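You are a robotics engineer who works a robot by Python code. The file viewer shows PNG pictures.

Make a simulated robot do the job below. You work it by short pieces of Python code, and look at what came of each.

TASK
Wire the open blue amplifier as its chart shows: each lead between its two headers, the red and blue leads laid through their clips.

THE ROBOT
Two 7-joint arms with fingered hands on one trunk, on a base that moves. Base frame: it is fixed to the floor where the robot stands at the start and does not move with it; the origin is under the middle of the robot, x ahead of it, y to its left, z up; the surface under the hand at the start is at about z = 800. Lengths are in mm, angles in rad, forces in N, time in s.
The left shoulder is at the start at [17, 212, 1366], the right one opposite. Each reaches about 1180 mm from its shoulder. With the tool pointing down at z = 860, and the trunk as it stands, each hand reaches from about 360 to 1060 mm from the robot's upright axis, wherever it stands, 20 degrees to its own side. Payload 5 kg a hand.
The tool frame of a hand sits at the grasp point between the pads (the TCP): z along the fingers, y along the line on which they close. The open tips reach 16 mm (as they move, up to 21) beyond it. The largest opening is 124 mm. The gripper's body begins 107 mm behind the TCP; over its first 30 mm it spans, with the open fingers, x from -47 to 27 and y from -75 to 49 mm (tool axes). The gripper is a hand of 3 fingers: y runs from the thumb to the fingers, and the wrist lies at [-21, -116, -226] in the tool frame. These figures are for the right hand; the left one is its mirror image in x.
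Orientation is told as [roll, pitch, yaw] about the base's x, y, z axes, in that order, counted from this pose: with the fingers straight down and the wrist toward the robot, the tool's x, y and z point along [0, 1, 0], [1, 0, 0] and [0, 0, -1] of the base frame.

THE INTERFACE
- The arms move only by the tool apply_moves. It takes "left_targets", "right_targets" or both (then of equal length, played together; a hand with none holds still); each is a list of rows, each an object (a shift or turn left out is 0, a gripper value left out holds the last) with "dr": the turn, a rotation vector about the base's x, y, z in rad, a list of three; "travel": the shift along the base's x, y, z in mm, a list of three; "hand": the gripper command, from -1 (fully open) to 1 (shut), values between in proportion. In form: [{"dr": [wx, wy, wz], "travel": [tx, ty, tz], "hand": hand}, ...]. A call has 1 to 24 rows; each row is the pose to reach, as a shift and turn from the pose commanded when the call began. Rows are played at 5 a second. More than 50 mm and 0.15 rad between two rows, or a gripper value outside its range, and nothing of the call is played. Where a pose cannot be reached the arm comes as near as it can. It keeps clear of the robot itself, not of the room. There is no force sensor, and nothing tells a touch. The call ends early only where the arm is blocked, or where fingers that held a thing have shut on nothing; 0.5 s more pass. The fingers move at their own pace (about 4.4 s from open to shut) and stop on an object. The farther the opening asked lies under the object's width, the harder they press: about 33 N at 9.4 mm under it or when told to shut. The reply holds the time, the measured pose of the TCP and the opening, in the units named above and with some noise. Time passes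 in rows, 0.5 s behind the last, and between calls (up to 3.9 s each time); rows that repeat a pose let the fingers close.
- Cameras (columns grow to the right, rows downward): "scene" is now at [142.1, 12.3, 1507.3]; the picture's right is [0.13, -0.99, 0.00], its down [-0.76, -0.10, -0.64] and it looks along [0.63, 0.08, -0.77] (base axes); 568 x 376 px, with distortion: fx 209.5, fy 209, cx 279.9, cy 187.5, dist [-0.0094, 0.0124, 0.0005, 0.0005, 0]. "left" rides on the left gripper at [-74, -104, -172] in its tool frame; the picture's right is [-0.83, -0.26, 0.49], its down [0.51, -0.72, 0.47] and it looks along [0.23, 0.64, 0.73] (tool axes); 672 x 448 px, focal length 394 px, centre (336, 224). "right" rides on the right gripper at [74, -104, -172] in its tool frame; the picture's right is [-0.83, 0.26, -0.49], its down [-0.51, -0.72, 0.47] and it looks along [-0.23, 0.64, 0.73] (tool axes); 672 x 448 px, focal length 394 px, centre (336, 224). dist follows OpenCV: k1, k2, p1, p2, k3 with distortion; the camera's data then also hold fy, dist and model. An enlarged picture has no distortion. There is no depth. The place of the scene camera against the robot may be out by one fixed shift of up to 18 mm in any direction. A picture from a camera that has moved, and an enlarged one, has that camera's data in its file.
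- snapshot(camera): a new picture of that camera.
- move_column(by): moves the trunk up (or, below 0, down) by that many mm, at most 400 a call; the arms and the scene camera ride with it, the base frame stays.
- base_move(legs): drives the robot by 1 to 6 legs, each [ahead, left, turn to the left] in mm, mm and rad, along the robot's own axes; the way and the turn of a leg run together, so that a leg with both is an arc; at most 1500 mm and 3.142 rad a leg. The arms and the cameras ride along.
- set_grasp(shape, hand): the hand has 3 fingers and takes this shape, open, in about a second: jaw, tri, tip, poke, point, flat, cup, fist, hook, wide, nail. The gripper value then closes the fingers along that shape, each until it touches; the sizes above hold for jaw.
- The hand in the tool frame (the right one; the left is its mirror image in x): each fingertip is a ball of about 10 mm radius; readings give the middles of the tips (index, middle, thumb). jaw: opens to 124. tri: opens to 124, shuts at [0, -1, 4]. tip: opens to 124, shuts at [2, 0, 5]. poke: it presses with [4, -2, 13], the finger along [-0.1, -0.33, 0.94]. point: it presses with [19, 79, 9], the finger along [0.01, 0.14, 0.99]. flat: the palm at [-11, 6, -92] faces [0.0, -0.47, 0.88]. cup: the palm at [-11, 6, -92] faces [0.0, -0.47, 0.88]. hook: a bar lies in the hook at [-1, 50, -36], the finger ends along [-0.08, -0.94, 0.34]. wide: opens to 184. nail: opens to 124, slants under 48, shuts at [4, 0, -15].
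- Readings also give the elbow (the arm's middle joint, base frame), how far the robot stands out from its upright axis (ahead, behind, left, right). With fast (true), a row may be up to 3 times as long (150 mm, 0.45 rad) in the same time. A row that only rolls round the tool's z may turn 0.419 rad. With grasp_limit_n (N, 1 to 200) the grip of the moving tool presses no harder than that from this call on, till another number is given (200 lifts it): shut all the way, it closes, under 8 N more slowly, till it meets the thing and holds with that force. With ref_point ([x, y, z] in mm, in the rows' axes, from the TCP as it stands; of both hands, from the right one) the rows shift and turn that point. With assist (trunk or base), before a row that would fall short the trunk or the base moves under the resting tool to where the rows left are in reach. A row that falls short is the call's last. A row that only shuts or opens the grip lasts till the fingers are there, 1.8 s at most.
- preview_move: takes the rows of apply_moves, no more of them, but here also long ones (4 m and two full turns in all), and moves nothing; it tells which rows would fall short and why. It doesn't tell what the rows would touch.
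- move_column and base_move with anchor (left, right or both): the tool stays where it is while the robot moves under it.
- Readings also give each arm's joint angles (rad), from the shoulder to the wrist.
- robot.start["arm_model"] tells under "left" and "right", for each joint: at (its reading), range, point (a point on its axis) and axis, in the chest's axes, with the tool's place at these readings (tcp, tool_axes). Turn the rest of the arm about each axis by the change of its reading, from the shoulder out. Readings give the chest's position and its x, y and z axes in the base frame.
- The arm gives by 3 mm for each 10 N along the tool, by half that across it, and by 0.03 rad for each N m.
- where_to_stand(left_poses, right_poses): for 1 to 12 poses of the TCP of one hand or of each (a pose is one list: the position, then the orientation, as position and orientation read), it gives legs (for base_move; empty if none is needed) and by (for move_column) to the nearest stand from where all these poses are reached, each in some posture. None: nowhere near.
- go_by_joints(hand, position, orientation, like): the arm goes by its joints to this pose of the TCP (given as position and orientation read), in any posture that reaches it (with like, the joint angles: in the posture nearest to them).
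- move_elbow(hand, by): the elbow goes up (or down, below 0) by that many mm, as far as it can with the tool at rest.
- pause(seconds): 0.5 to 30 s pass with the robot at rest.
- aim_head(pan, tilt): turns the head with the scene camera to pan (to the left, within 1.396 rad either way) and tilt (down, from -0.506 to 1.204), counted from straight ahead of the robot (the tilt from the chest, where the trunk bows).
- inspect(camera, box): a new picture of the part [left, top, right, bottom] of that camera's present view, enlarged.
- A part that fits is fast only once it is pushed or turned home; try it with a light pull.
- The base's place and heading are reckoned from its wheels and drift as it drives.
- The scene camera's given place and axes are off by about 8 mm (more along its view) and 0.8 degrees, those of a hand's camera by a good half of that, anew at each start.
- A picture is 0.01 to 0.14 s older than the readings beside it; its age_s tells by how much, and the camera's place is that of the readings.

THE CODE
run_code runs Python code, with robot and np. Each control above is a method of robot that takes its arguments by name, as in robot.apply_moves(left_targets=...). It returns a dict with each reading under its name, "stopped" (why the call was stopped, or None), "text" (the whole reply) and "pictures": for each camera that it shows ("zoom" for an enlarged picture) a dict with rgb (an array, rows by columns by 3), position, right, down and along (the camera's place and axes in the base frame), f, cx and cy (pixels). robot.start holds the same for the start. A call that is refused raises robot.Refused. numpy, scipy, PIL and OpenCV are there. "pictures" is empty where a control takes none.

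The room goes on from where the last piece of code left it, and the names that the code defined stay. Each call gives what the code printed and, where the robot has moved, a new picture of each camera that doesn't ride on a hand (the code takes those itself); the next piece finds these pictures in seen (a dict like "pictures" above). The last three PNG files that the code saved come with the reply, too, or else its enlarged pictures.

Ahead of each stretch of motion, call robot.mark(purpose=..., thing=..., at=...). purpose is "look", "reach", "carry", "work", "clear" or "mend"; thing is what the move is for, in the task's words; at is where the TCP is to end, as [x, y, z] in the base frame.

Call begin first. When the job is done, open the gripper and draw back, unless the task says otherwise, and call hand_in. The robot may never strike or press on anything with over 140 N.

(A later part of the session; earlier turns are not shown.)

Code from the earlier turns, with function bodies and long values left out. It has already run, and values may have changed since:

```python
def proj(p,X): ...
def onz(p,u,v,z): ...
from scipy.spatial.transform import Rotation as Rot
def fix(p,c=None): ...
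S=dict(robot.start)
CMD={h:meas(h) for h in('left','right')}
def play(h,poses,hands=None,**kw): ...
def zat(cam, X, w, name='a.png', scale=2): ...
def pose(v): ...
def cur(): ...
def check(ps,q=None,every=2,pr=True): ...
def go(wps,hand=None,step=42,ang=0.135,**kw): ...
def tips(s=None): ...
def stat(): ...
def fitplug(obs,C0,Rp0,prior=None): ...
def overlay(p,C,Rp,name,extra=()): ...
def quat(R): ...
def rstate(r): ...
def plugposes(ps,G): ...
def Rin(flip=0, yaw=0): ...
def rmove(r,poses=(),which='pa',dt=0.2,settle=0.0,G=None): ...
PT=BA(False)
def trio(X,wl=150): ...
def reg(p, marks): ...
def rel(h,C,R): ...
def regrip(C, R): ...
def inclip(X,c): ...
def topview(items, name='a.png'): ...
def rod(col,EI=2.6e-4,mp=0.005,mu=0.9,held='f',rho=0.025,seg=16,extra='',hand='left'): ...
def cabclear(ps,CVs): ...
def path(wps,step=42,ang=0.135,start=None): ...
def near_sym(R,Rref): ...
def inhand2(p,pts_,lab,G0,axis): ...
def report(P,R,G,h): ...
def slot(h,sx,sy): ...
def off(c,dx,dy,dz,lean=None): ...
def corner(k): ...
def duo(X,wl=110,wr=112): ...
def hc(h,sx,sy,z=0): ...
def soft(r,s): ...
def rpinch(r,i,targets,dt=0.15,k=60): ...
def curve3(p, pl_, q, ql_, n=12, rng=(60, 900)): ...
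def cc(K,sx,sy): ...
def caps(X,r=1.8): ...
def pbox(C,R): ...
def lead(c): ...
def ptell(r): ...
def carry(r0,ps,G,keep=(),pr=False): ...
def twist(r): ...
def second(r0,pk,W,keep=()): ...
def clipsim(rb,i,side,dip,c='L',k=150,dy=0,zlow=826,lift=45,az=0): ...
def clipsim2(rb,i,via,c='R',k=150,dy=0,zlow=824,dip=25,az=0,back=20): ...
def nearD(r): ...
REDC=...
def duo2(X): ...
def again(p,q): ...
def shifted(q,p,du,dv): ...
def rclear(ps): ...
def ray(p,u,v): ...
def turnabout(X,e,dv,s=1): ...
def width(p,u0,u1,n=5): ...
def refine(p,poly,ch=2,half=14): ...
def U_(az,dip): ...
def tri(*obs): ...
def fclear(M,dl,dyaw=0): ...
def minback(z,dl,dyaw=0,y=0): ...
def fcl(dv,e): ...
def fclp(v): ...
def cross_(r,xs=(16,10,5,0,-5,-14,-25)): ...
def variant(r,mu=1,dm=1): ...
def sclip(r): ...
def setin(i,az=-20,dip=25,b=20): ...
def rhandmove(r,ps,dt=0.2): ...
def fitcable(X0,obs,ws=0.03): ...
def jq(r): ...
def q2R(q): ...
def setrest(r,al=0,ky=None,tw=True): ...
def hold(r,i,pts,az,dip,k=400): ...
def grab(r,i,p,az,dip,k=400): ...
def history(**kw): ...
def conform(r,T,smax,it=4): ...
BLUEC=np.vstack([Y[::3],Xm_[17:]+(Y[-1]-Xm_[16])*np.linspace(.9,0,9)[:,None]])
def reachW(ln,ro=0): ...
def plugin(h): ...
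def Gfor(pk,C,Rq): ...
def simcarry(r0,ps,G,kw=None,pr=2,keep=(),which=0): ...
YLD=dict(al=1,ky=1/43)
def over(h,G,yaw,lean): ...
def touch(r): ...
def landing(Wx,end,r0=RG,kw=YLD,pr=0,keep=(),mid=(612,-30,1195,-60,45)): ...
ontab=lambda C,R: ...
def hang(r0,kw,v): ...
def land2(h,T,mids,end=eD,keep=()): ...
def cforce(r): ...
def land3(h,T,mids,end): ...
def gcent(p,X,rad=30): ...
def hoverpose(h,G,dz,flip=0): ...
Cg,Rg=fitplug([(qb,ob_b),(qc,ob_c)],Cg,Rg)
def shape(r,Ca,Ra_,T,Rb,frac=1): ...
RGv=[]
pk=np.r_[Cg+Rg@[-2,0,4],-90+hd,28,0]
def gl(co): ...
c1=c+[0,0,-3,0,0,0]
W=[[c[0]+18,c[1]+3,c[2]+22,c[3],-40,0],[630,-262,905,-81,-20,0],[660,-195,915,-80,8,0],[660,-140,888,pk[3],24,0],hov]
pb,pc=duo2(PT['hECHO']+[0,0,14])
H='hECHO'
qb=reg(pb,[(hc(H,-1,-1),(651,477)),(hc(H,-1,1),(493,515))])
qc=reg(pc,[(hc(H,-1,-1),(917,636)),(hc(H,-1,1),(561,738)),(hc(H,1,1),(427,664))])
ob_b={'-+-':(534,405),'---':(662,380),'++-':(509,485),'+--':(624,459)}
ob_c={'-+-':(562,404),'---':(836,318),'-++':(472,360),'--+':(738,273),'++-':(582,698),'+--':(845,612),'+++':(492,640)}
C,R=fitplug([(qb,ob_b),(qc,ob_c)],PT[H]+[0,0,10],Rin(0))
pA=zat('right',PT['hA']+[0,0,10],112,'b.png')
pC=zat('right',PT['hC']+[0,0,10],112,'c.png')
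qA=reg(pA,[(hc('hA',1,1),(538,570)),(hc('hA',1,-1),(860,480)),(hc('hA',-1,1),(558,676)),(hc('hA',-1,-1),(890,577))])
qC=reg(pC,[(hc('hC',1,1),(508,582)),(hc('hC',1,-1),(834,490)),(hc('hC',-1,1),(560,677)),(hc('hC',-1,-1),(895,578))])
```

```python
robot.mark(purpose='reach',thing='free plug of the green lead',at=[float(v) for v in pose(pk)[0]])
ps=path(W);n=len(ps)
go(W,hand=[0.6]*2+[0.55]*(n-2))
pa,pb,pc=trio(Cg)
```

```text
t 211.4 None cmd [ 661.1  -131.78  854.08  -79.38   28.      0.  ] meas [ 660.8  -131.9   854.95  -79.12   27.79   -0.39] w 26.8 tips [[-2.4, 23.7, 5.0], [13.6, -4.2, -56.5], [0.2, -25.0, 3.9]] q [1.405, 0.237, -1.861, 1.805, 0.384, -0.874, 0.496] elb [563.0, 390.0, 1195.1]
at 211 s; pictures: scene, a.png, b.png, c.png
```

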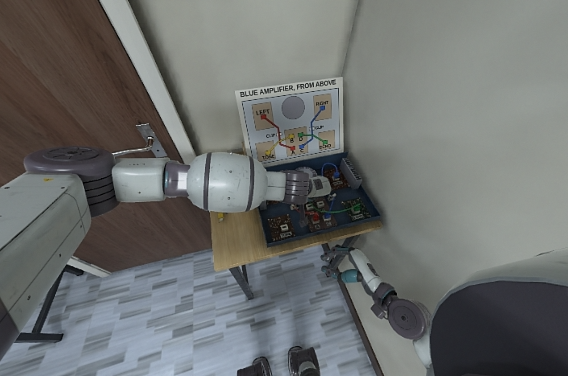

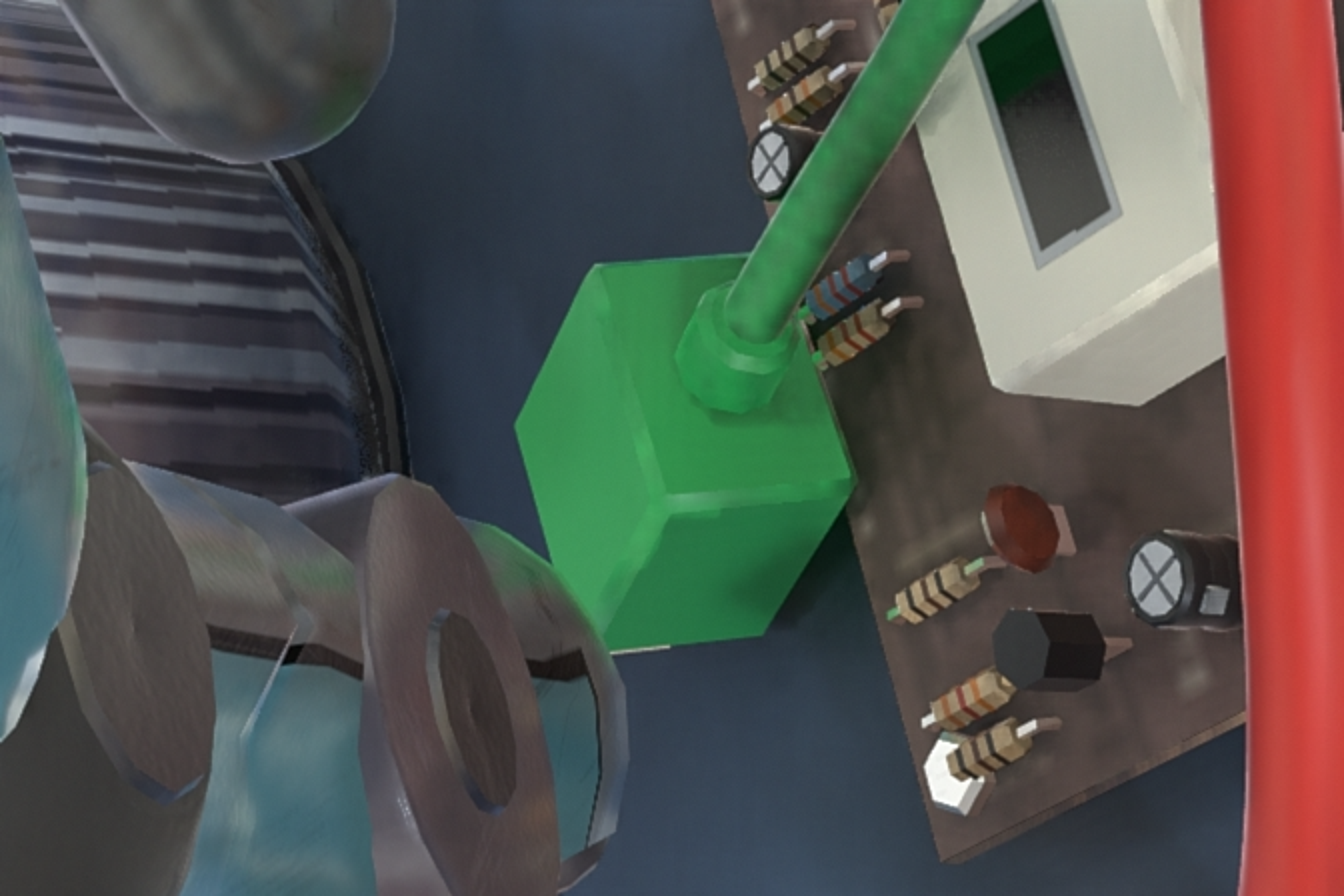

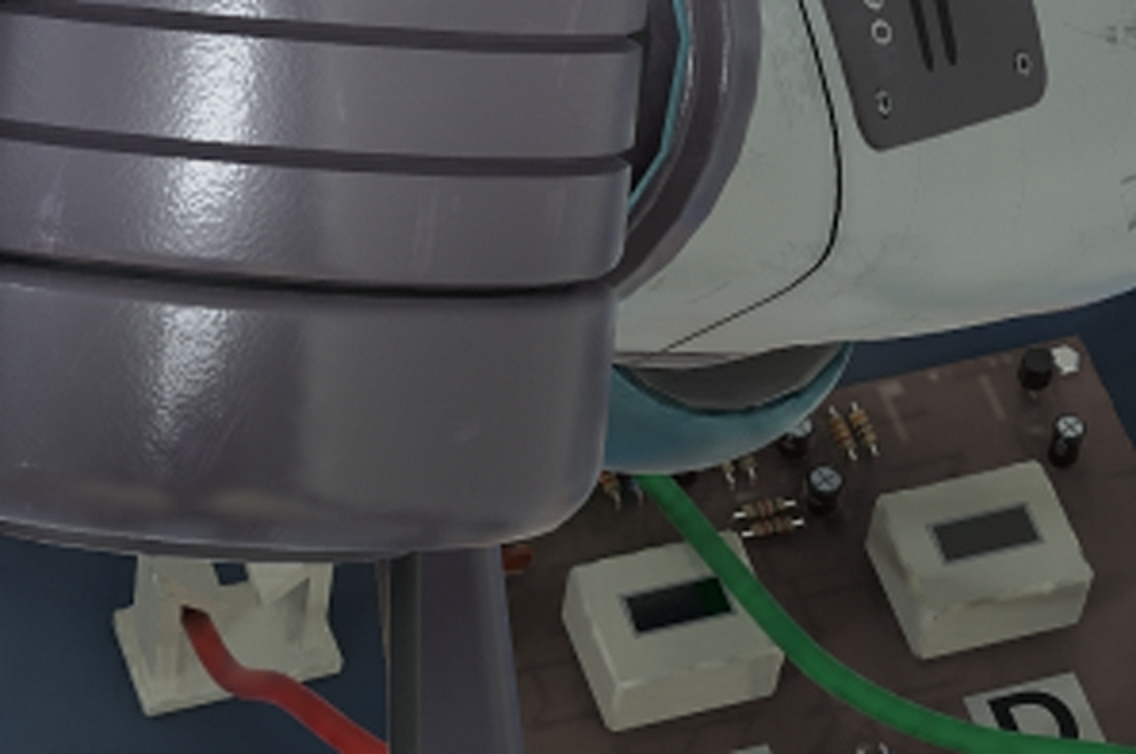

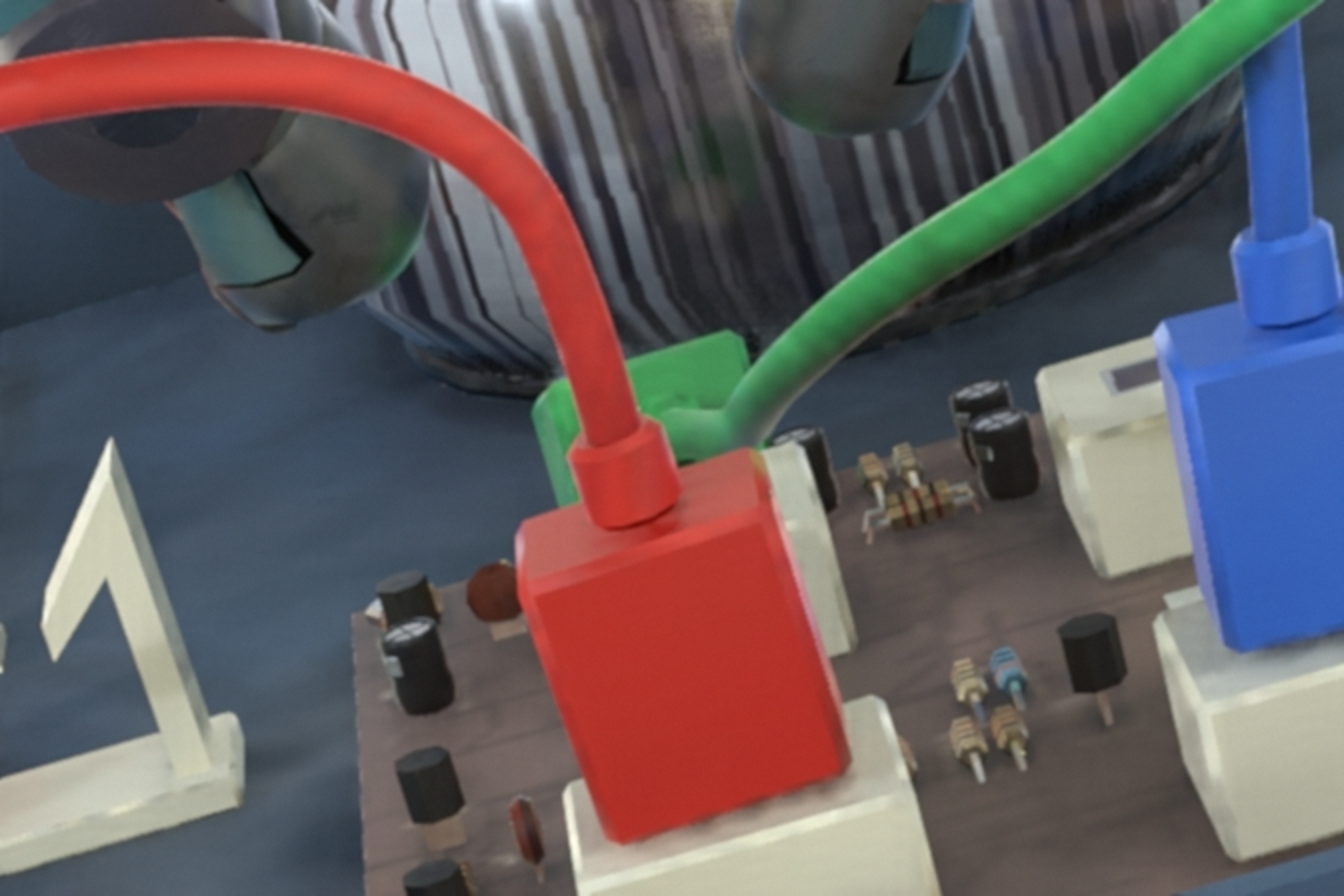

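```python
ob_a={'+-+':(513,425),'--+':(596,262),'-++':(661,505),'+++':(589,652),'-+-':(856,486),'++-':(763,636),'boot':(750,316)}
for k,u in [((1,1),(1038,269)),((-1,1),(1124,215)),((1,-1),(966,40))]: print(proj(fix(pa),slot('hB',*k))*2,u)
qa=reg(pa,[(slot('hB',1,1),(1038,269)),(slot('hB',-1,1),(1124,215)),(slot('hB',1,-1),(966,40))])
qc=reg(pc,[(hc('hD',1,1),(1035,369)),(slot('hD',1,1),(1102,371)),(hc('hA',1,1),(561,786)),(hc('hA',1,-1),(884,694)),(hc('hB',1,-1),(801,441))])
floorp=lambda C,R:[(min((C+R@corner(k))[2] for k in['++-','+--','t+-','t--'])-811.3)/0.5]
C1,R1=fitplug([(fix(pa),ob_a)],Cg,Rg,floorp);print(C1,Rot.from_matrix(R1).as_euler('ZYX',degrees=True))
C2,R2=fitplug([(qa,ob_a),(qc,{'--+':(736,328),'-++':(528,396)})],Cg,Rg);print(C2,Rot.from_matrix(R2).as_euler('ZYX',degrees=True))
print([ (k,(C2+R2@corner(k)).round(1)) for k in ['++-','+--','-+-','---','t+-','t--']])
print('board edge',onz(qa,(713/2,0),817),onz(qa,(945/2,860/2),817)) if False else None
overlay(qa,C2,R2,'a.png',tips());overlay(qc,C2,R2,'b.png',tips())
print(tips())
```

```text
[1022.61  279.38] (1038, 269)
[1102.43  227.73] (1124, 215)
[953.68  54.1 ] (966, 40)
left reg [-0.72  0.7   0.8  -0.46 -0.22  0.36] res [ 0.56 -0.81 -2.2   0.14  1.63  0.83]
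right reg [-1.01  0.53  0.81 -2.2  -1.34  0.53] res [ 2.16  0.38  0.65  1.12  2.31 -1.13 -2.6  -0.44 -2.75  0.41]
fit rms mm 0.22 max 0.61
[ 669.24 -129.35  821.01] [10.25 18.89  2.55]
fit rms mm 0.39 max 1.04
[ 669.36 -128.65  822.17] [ 9.5  18.82  1.52]
[('++-', array([ 674.9, -118.7,  812.9])), ('+--', array([ 677.6, -135.9,  812.5])), ('-+-', array([ 656.8, -121.8,  819.2])), ('---', array([ 659.5, -138.9,  818.7])), ('t+-', array([ 684.9, -120.8,  815.1])), ('t--', array([ 686.5, -131. ,  814.8]))]
[[ 664.21 -155.38  854.  ]
 [ 644.7  -130.3   915.7 ]
 [ 656.92 -107.18  855.89]]
at 211 s; pictures: a.png, b.png
```

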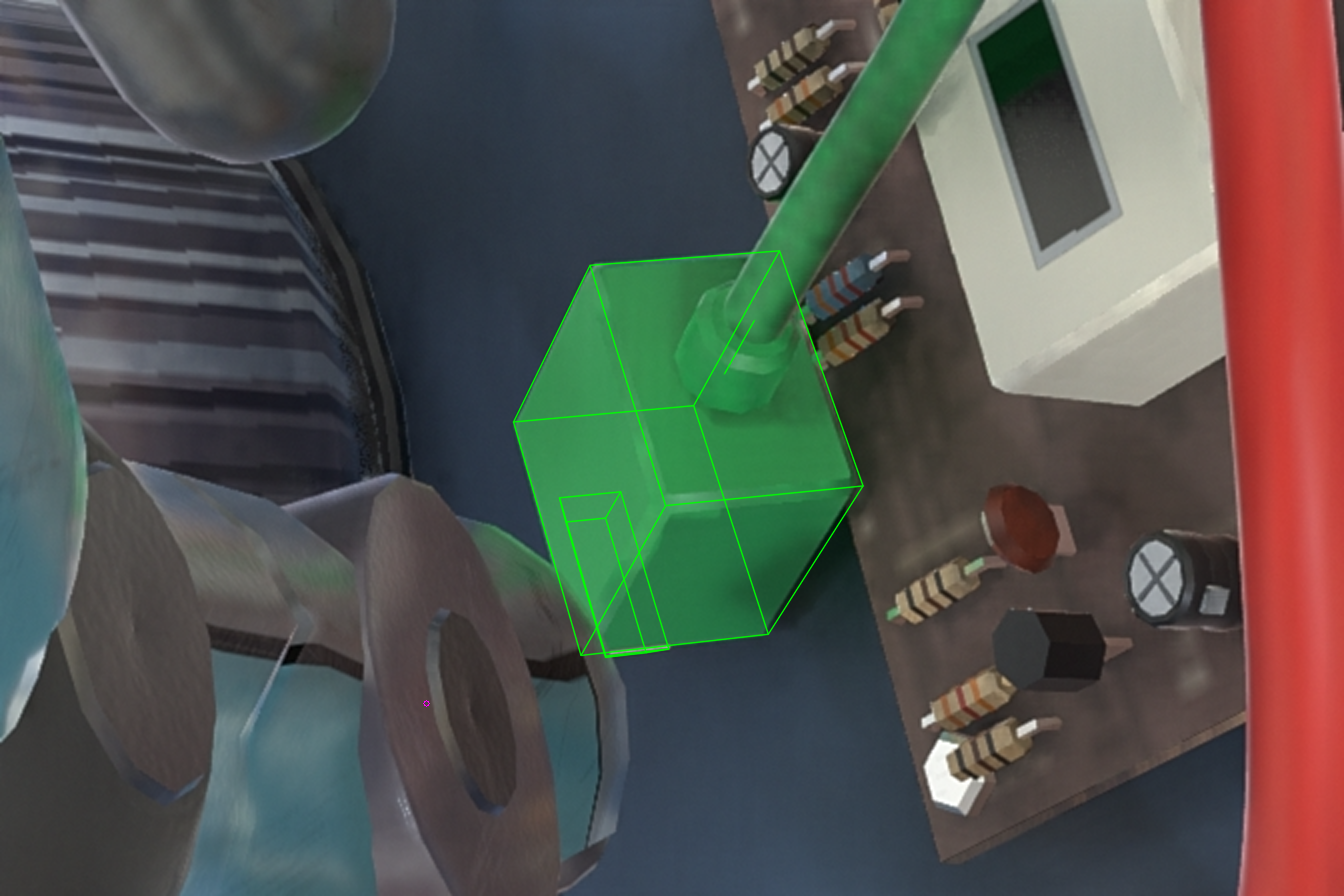

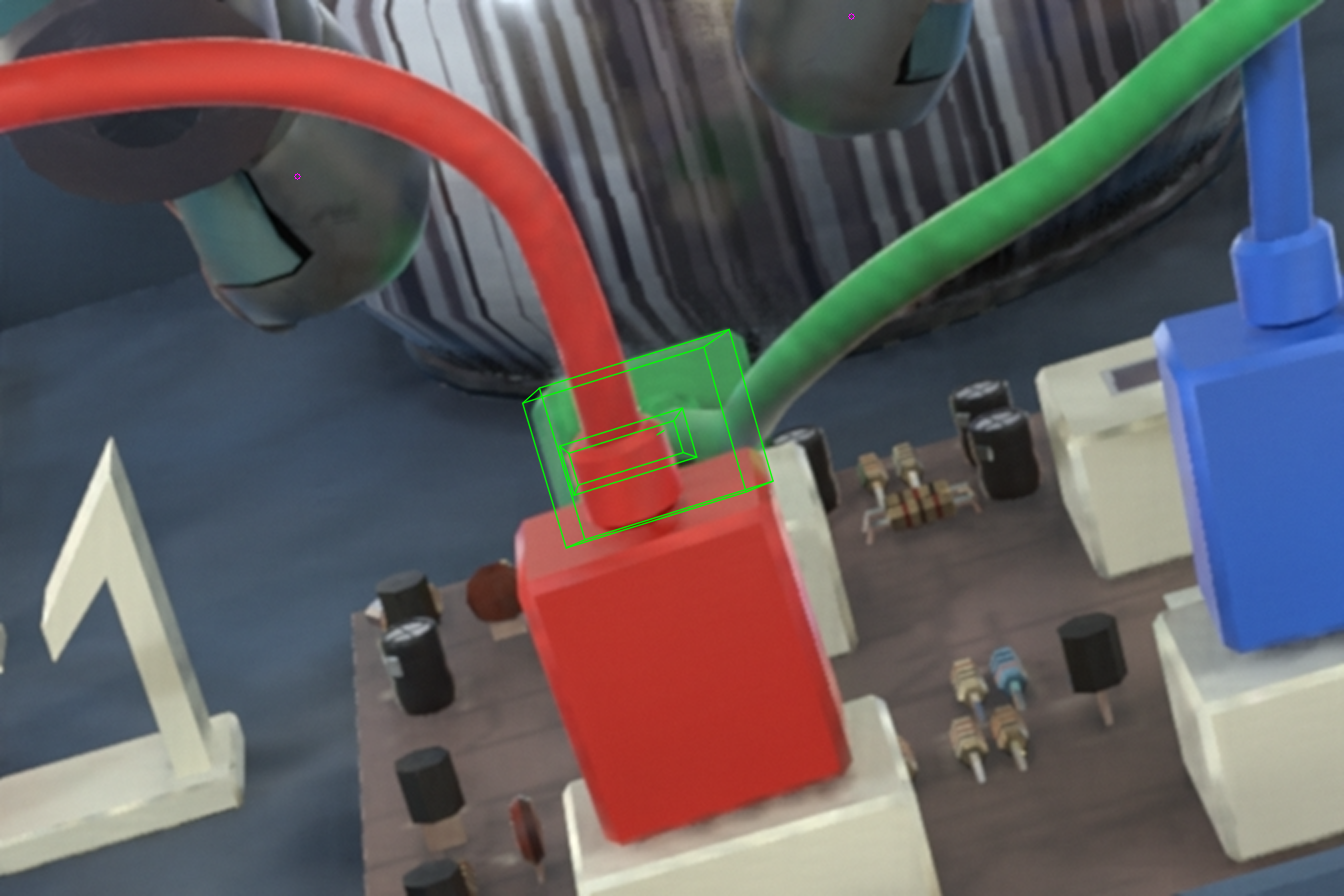

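```python
print(onz(qa,713/2,0,817),onz(qa,945/2,860/2,817))
Cg=(C1+C2)/2;Rg=R1
pk=np.array([668.8,-129.6,823.5,-79.5,27,0.])
go([pk+[-2,0,12,0,0,0],pk],hand=[0.55,0.58,0.62,0.62],step=11)
pa=zat('left',Cg,150,'a.png');pc=zat('right',Cg,112,'c.png')
print((tips()-Cg)@Rg)
```

```text
[ 661.79 -158.96  817.  ] [659.79 -99.52 817.  ]
t 212.5 None cmd [ 668.8 -129.6  823.5  -79.5   27.     0. ] meas [ 668.53 -130.58  825.54  -79.9    26.99    0.19] w 23.4 tips [[-2.0, 19.9, 5.7], [13.5, -4.2, -58.6], [-0.6, -19.4, 3.4]] q [1.374, 0.232, -1.871, 1.744, 0.382, -0.82, 0.471] elb [559.5, 388.1, 1184.2]
[[ -2.1  -21.22   2.73]
 [-37.46   5.17  57.58]
 [ -2.77  18.16   3.71]]
at 213 s; pictures: scene, a.png, c.png
```

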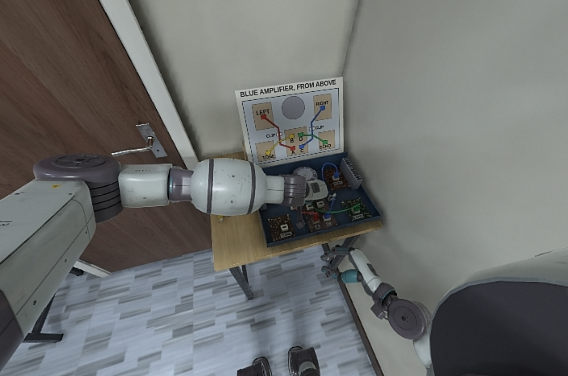

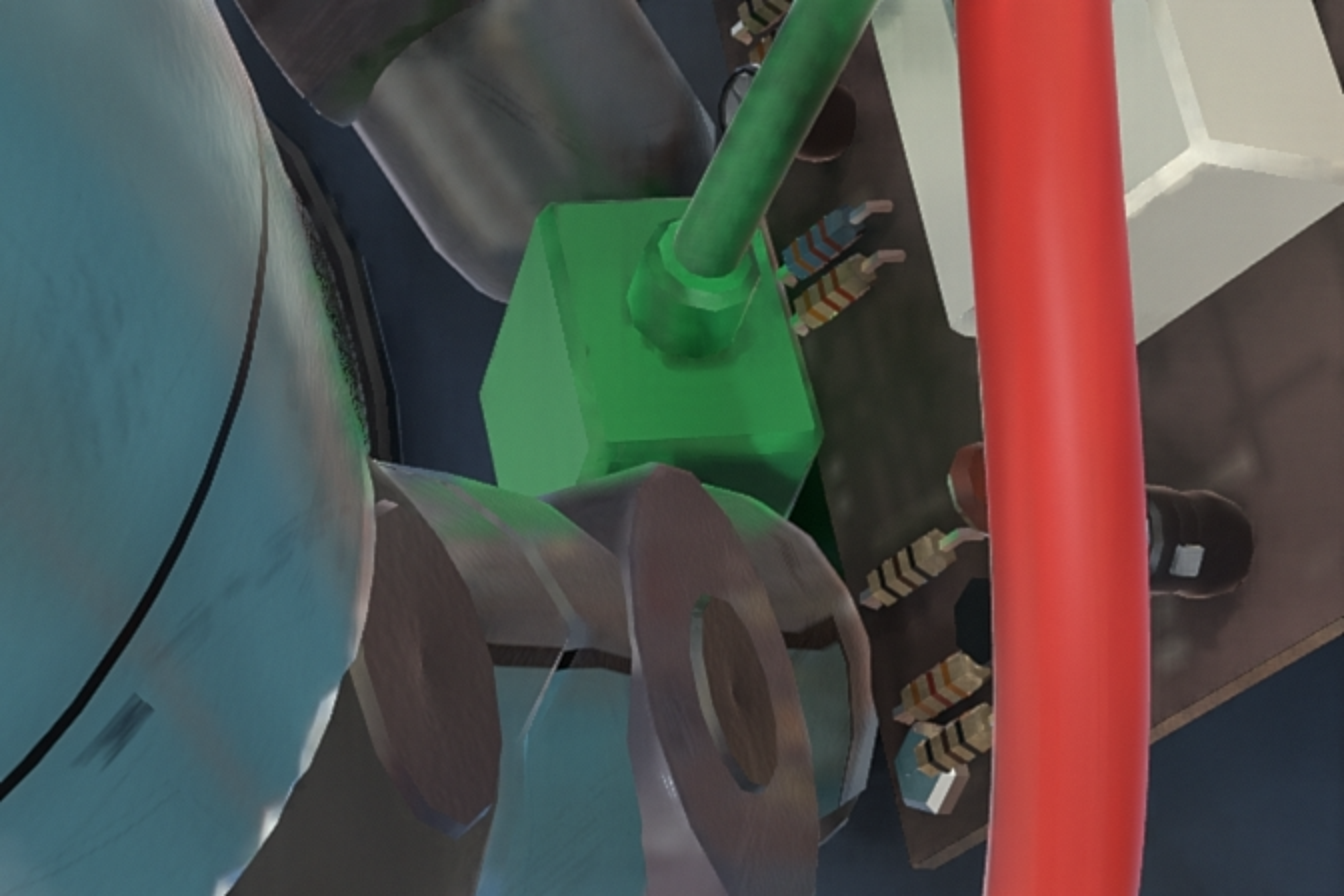

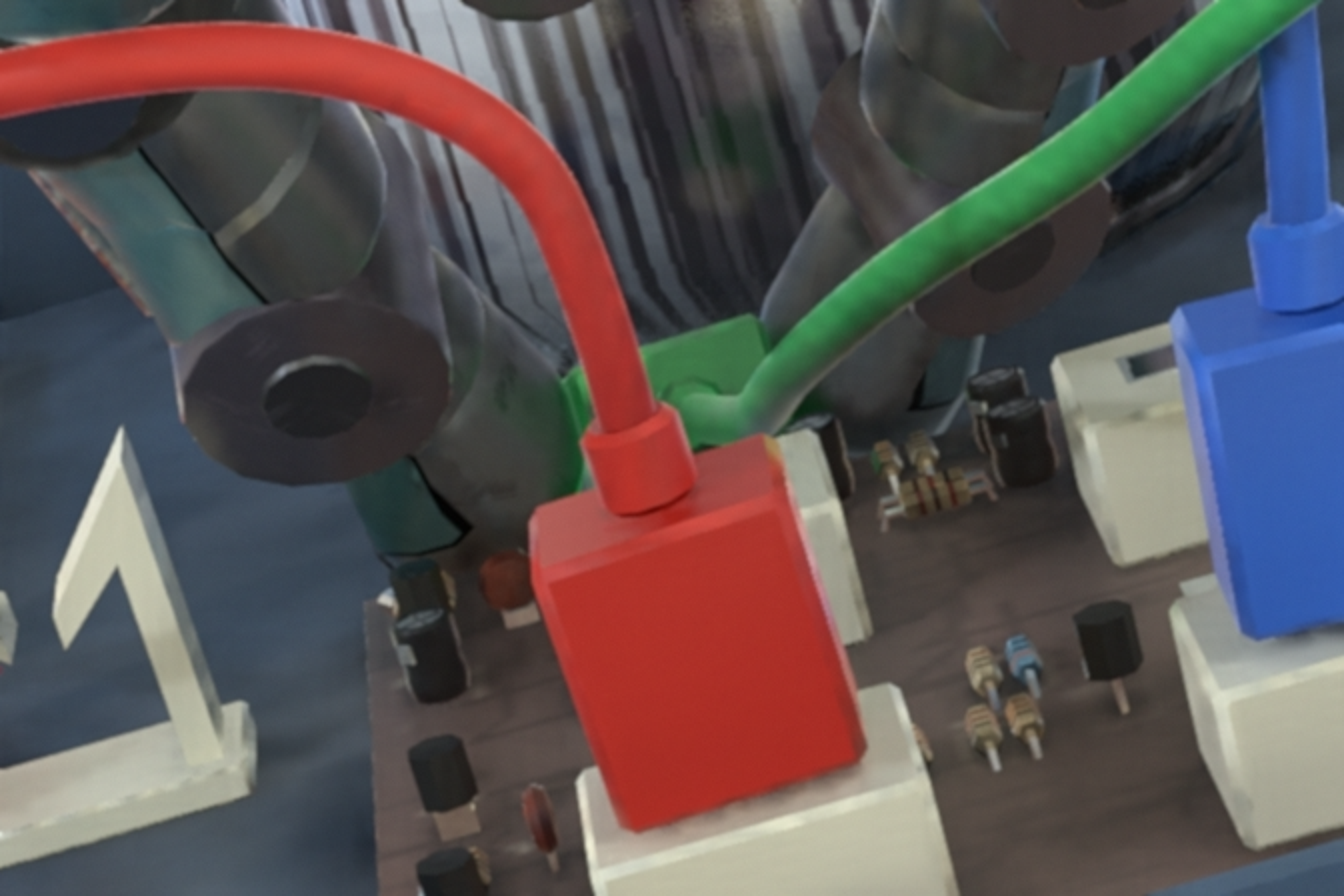

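```python
play('left',[CMD['left']],[1]);stat()
pa=zat('left',Cg,150,'a.png');pc=zat('right',Cg,112,'c.png')
print((tips()-Cg)@Rg)
```

```text
t 214.0 None cmd [ 668.8 -129.6  823.5  -79.5   27.     0. ] meas [ 669.33 -128.89  825.74  -79.84   26.99    0.06] w 14.6 tips [[-3.2, 16.7, 5.1], [12.4, -4.4, -69.3], [-0.2, -15.0, 2.1]] q [1.374, 0.232, -1.871, 1.745, 0.38, -0.82, 0.473] elb [559.5, 388.1, 1184.2]
[[ -2.41 -16.5    2.66]
 [-44.94   7.34  64.69]
 [ -2.45  15.36   5.53]]
at 214 s; pictures: scene, a.png, c.png
```

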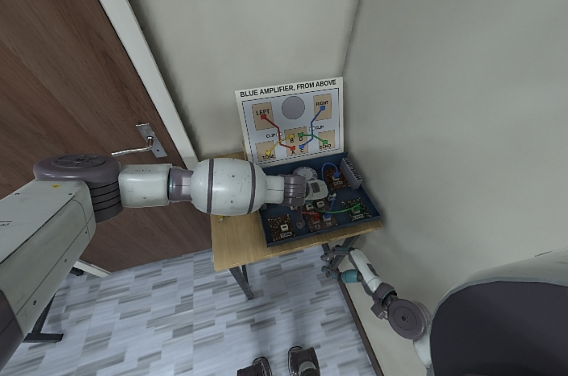

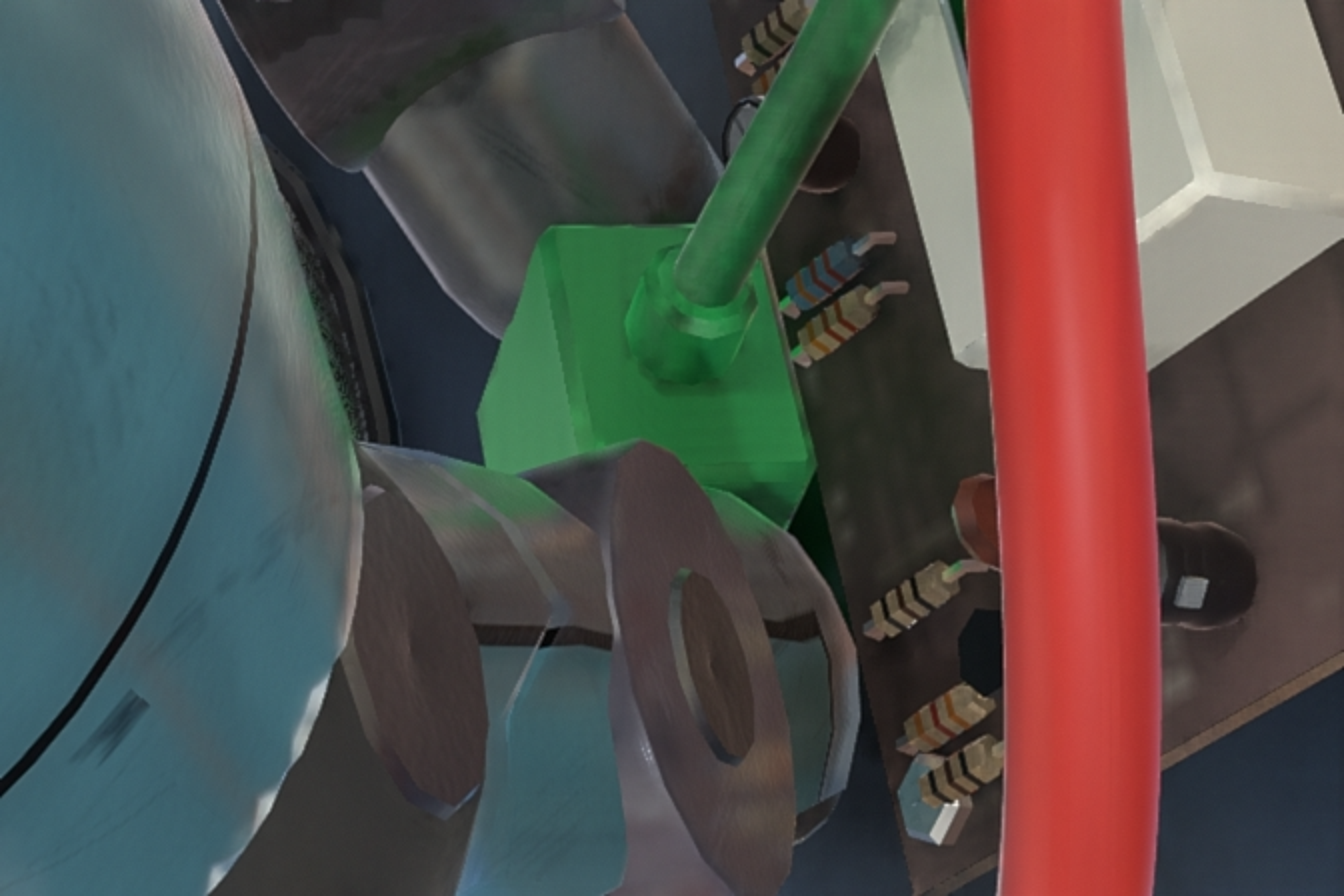

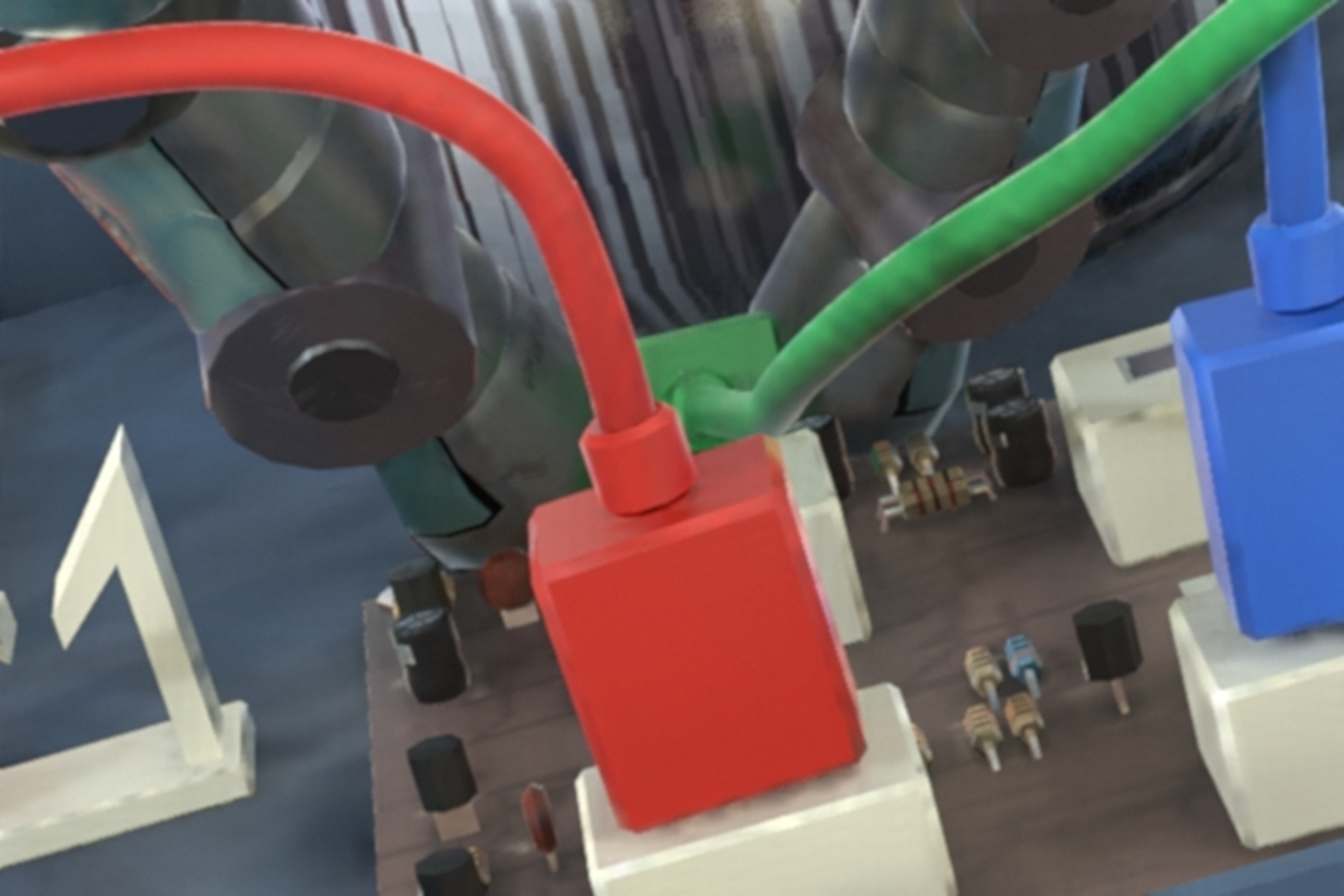

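```python
ob_a={'+-+':(475,413),'--+':(545,224),'-+-':(818,466),'boot':(700,283)}
qc=reg(pc,[(hc('hD',1,1),(1049,357)),(slot('hD',1,1),(1116,359)),(hc('hA',1,1),(574,773)),(hc('hA',1,-1),(897,681)),(hc('hB',1,-1),(815,428))])
pri=lambda C,R:np.r_[(C-Cg)/1.5,Rot.from_matrix(R@Rg.T).as_rotvec()/0.08]
C3,R3=fitplug([(fix(pa),ob_a),(qc,{'--+':(771,311)})],Cg,Rg,pri);print(C3,Rot.from_matrix(R3).as_euler('ZYX',degrees=True))
overlay(fix(pa),C3,R3,'a.png')
G=regrip(C3,R3);hD=hoverpose('hD',G,26);print(hD)
c=cur()
def sec2(r0,ps,yl=True):
    r=variant(r0,0.9);X,C,Rq=rstate(r);i=r['m'].body('mb').mocapid[0]
    r['d'].mocap_pos[i]=C/1000;r['d'].mocap_quat[i]=quat(Rq);r['d'].eq_active[0]=1;F=[]
    for pp in plugposes(ps,G):
        rmove(r,[pp],1);yl and setrest(r,**YLD);F.append((int(cforce(r)[0]),touch(r)[1]))
    rmove(r,settle=1.0);return r,F,cforce(r)
end=hoverpose('hD',G,10)
Ws={'direct':[c+[-2,0,22,0,-2,0],[645,-150,880,-84,-12,hD[5]/2],hD+[0,1,18,0,3,0],hD],
 'high':[c+[-4,0,25,0,-2,0],[640,-140,900,-82,0,hD[5]/2],[630,-165,905,-87,-32,hD[5]],hD+[0,1,18,0,1,0],hD],
 'high front':[c+[-6,0,25,0,-2,0],[625,-140,895,-82,5,hD[5]/2],[618,-160,910,-87,-30,hD[5]],hD+[0,1,18,0,1,0],hD]}
for k,W_ in Ws.items():
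    ps=path(W_+[end],step=30)
    print(k,len(ps),cabclear(ps,[REDC,BLUEC]))
    for j in (1,2,3):
        r_,F,cf=sec2(RGv[j],ps);X=rstate(r_)[0];print('  ',j,F,cf,X[X[:,2].argmax()].round())
```

```text
right reg [-0.95  0.97  0.56 -2.22 -1.26  0.24] res [ 2.24 -0.    0.86  0.72  2.07 -0.77 -2.27 -0.18 -3.13  0.61]
fit rms mm 0.13 max 0.3
[ 668.46 -130.78  822.71] [10.69 18.89  4.98]
[ 627.94 -173.66  855.28  -83.54  -44.11   -0.25]
direct 11 [(40, 6), (47, 6), (50, 2), (51, 1), (46, 1), (42, 1), (35, 0), (27, 0), (20, 0), (15, 0), (11, 1)]
   1 [(0, 15), (0, 22), (0, 29), (0, 36), (0, 44), (0, 50), (0, 51), (0, 47), (0, 42), (0, 39), (0, 37)] [0, None] [ 565. -208.  940.]
   2 [(0, 16), (0, 26), (0, 34), (0, 43), (0, 50), (0, 54), (0, 52), (0, 48), (0, 43), (0, 39), (0, 39)] [0, None] [ 580. -213.  948.]
   3 [(0, 18), (0, 29), (0, 38), (0, 46), (0, 54), (0, 56), (0, 53), (0, 48), (0, 43), (0, 40), (0, 40)] [0, None] [ 584. -232.  952.]
high 12 [(39, 6), (48, 6), (54, 1), (52, 1), (49, 0), (43, 0), (38, 0), (33, 0), (28, 0), (21, 0), (15, 0), (11, 1)]
   1 [(0, 16), (0, 27), (0, 40), (0, 51), (0, 58), (0, 62), (0, 60), (0, 57), (0, 54), (0, 46), (0, 39), (0, 37)] [0, None] [ 565. -208.  940.]
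   2 [(0, 17), (0, 31), (0, 46), (0, 57), (0, 63), (0, 63), (0, 61), (0, 57), (0, 54), (0, 46), (0, 40), (0, 39)] [0, None] [ 580. -213.  948.]
   3 [(0, 18), (0, 35), (0, 49), (0, 61), (0, 64), (0, 64), (0, 61), (0, 57), (0, 54), (0, 46), (0, 40), (0, 40)] [0, None] [ 584. -232.  952.]
high front 12 [(37, 6), (41, 2), (41, 1), (38, 1), (37, 0), (33, 0), (31, 0), (28, 0), (25, 0), (19, 0), (15, 0), (11, 1)]
   1 [(0, 17), (0, 31), (0, 46), (0, 51), (0, 54), (0, 56), (0, 55), (0, 54), (0, 52), (0, 45), (0, 39), (0, 37)] [0, None] [ 565. -208.  940.]
   2 [(0, 18), (0, 34), (0, 49), (0, 53), (0, 55), (0, 56), (0, 55), (0, 54), (0, 52), (0, 45), (0, 40), (0, 39)] [0, None] [ 580. -213.  948.]
   3 [(0, 19), (0, 37), (0, 50), (0, 54), (0, 56), (0, 56), (0, 55), (0, 54), (0, 52), (0, 45), (0, 40), (0, 40)] [0, None] [ 584. -232.  952.]
at 214 s; pictures: a.png
```

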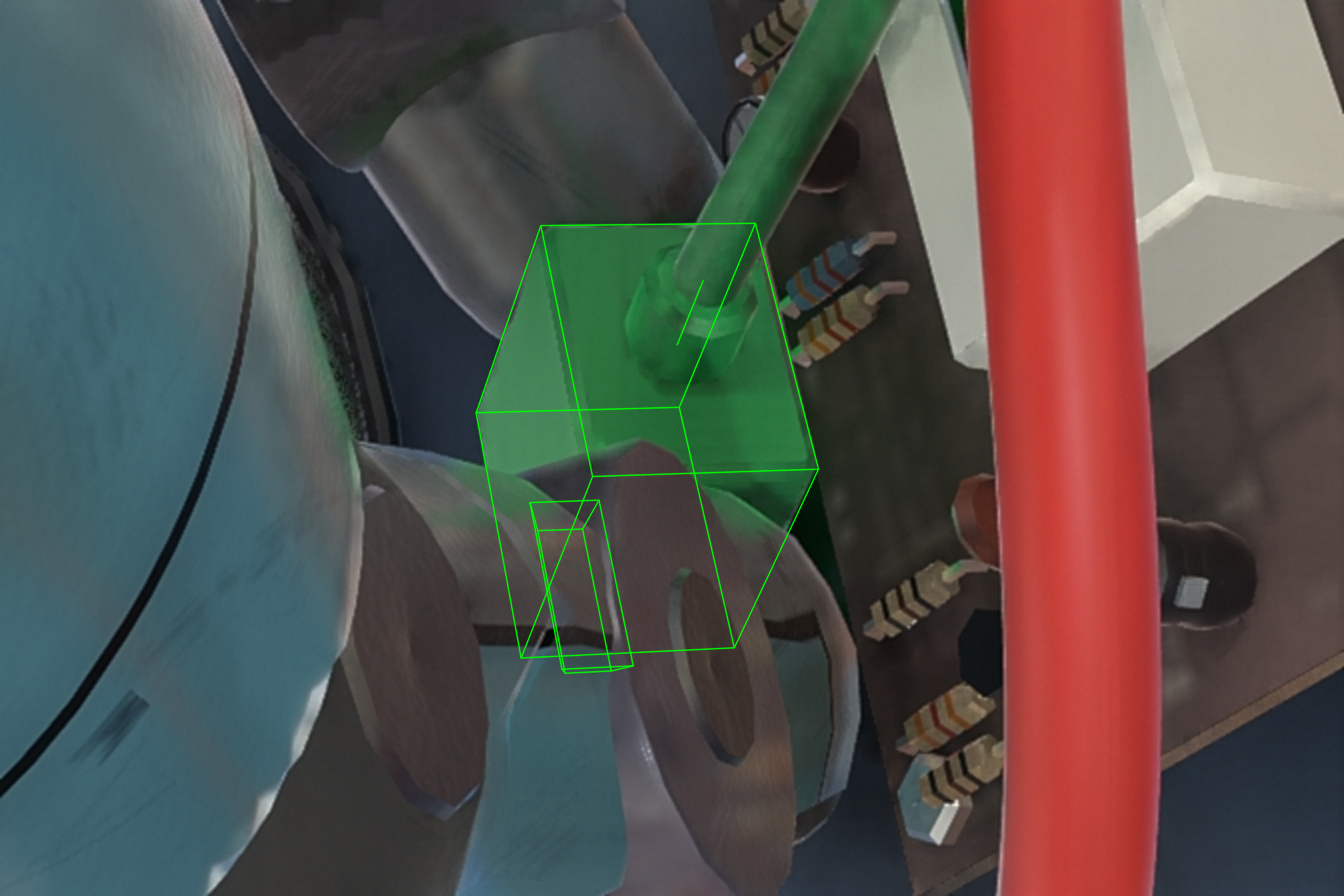

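```python
W=Ws['direct'];W[0]=c+[-5,0,22,0,-3,0]
ps=path(W,step=30);check(ps,every=2)
robot.mark(purpose='carry',thing='green lead plug to header D',at=[float(v) for v in pose(hD)[0]])
go(W,step=30)
H='hD'
pa,pb,pc=trio(PT[H]+[0,0,14],200)
```

```text
1 [ 657 -133  863  -81   15    0] [ 1.48  0.25 -1.87  1.75  0.75 -0.71  0.38] [ 574  395 1233] err 0.0 [(41, 'trafo', 0), (42, 'floor', 0)]
3 [ 650 -142  877  -83    0    0] [ 1.57  0.22 -1.92  1.63  1.34 -0.56  0.04] [ 587  380 1272] err 0.0 [(50, 'trafo', 0), (56, 'floor', 5)]
5 [ 643 -153  880  -84  -16    0] [ 1.49  0.2  -1.8   1.46  1.82 -0.69 -0.33] [ 579  370 1235] err 0.0 [(53, 'trafo', 12), (59, 'floor', 5)]
7 [ 632 -165  878  -84  -31    0] [ 1.38  0.15 -1.69  1.28  2.06 -0.88 -0.48] [ 566  346 1189] err 0.0 [(46, 'trafo', 12), (56, 'floor', 5)]
9 [ 628 -174  855  -84  -44    0] [ 1.28  0.06 -1.62  1.03  2.22 -1.07 -0.58] [ 548  305 1147] err 0.0 [(29, 'trafo', 9), (33, 'floor', 5)]
t 216.6 None cmd [ 627.94 -173.66  855.28  -83.54  -44.11   -0.25] meas [ 627.87 -173.25  857.77  -83.98  -44.17   -0.64] w 13.1 tips [[-3.2, 16.7, 5.1], [11.8, -3.0, -70.6], [-0.2, -15.0, 2.1]] q [1.274, 0.063, -1.614, 1.035, 2.222, -1.073, -0.585] elb [548.0, 307.1, 1146.9]
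at 217 s; pictures: scene, a.png, b.png, c.png
```

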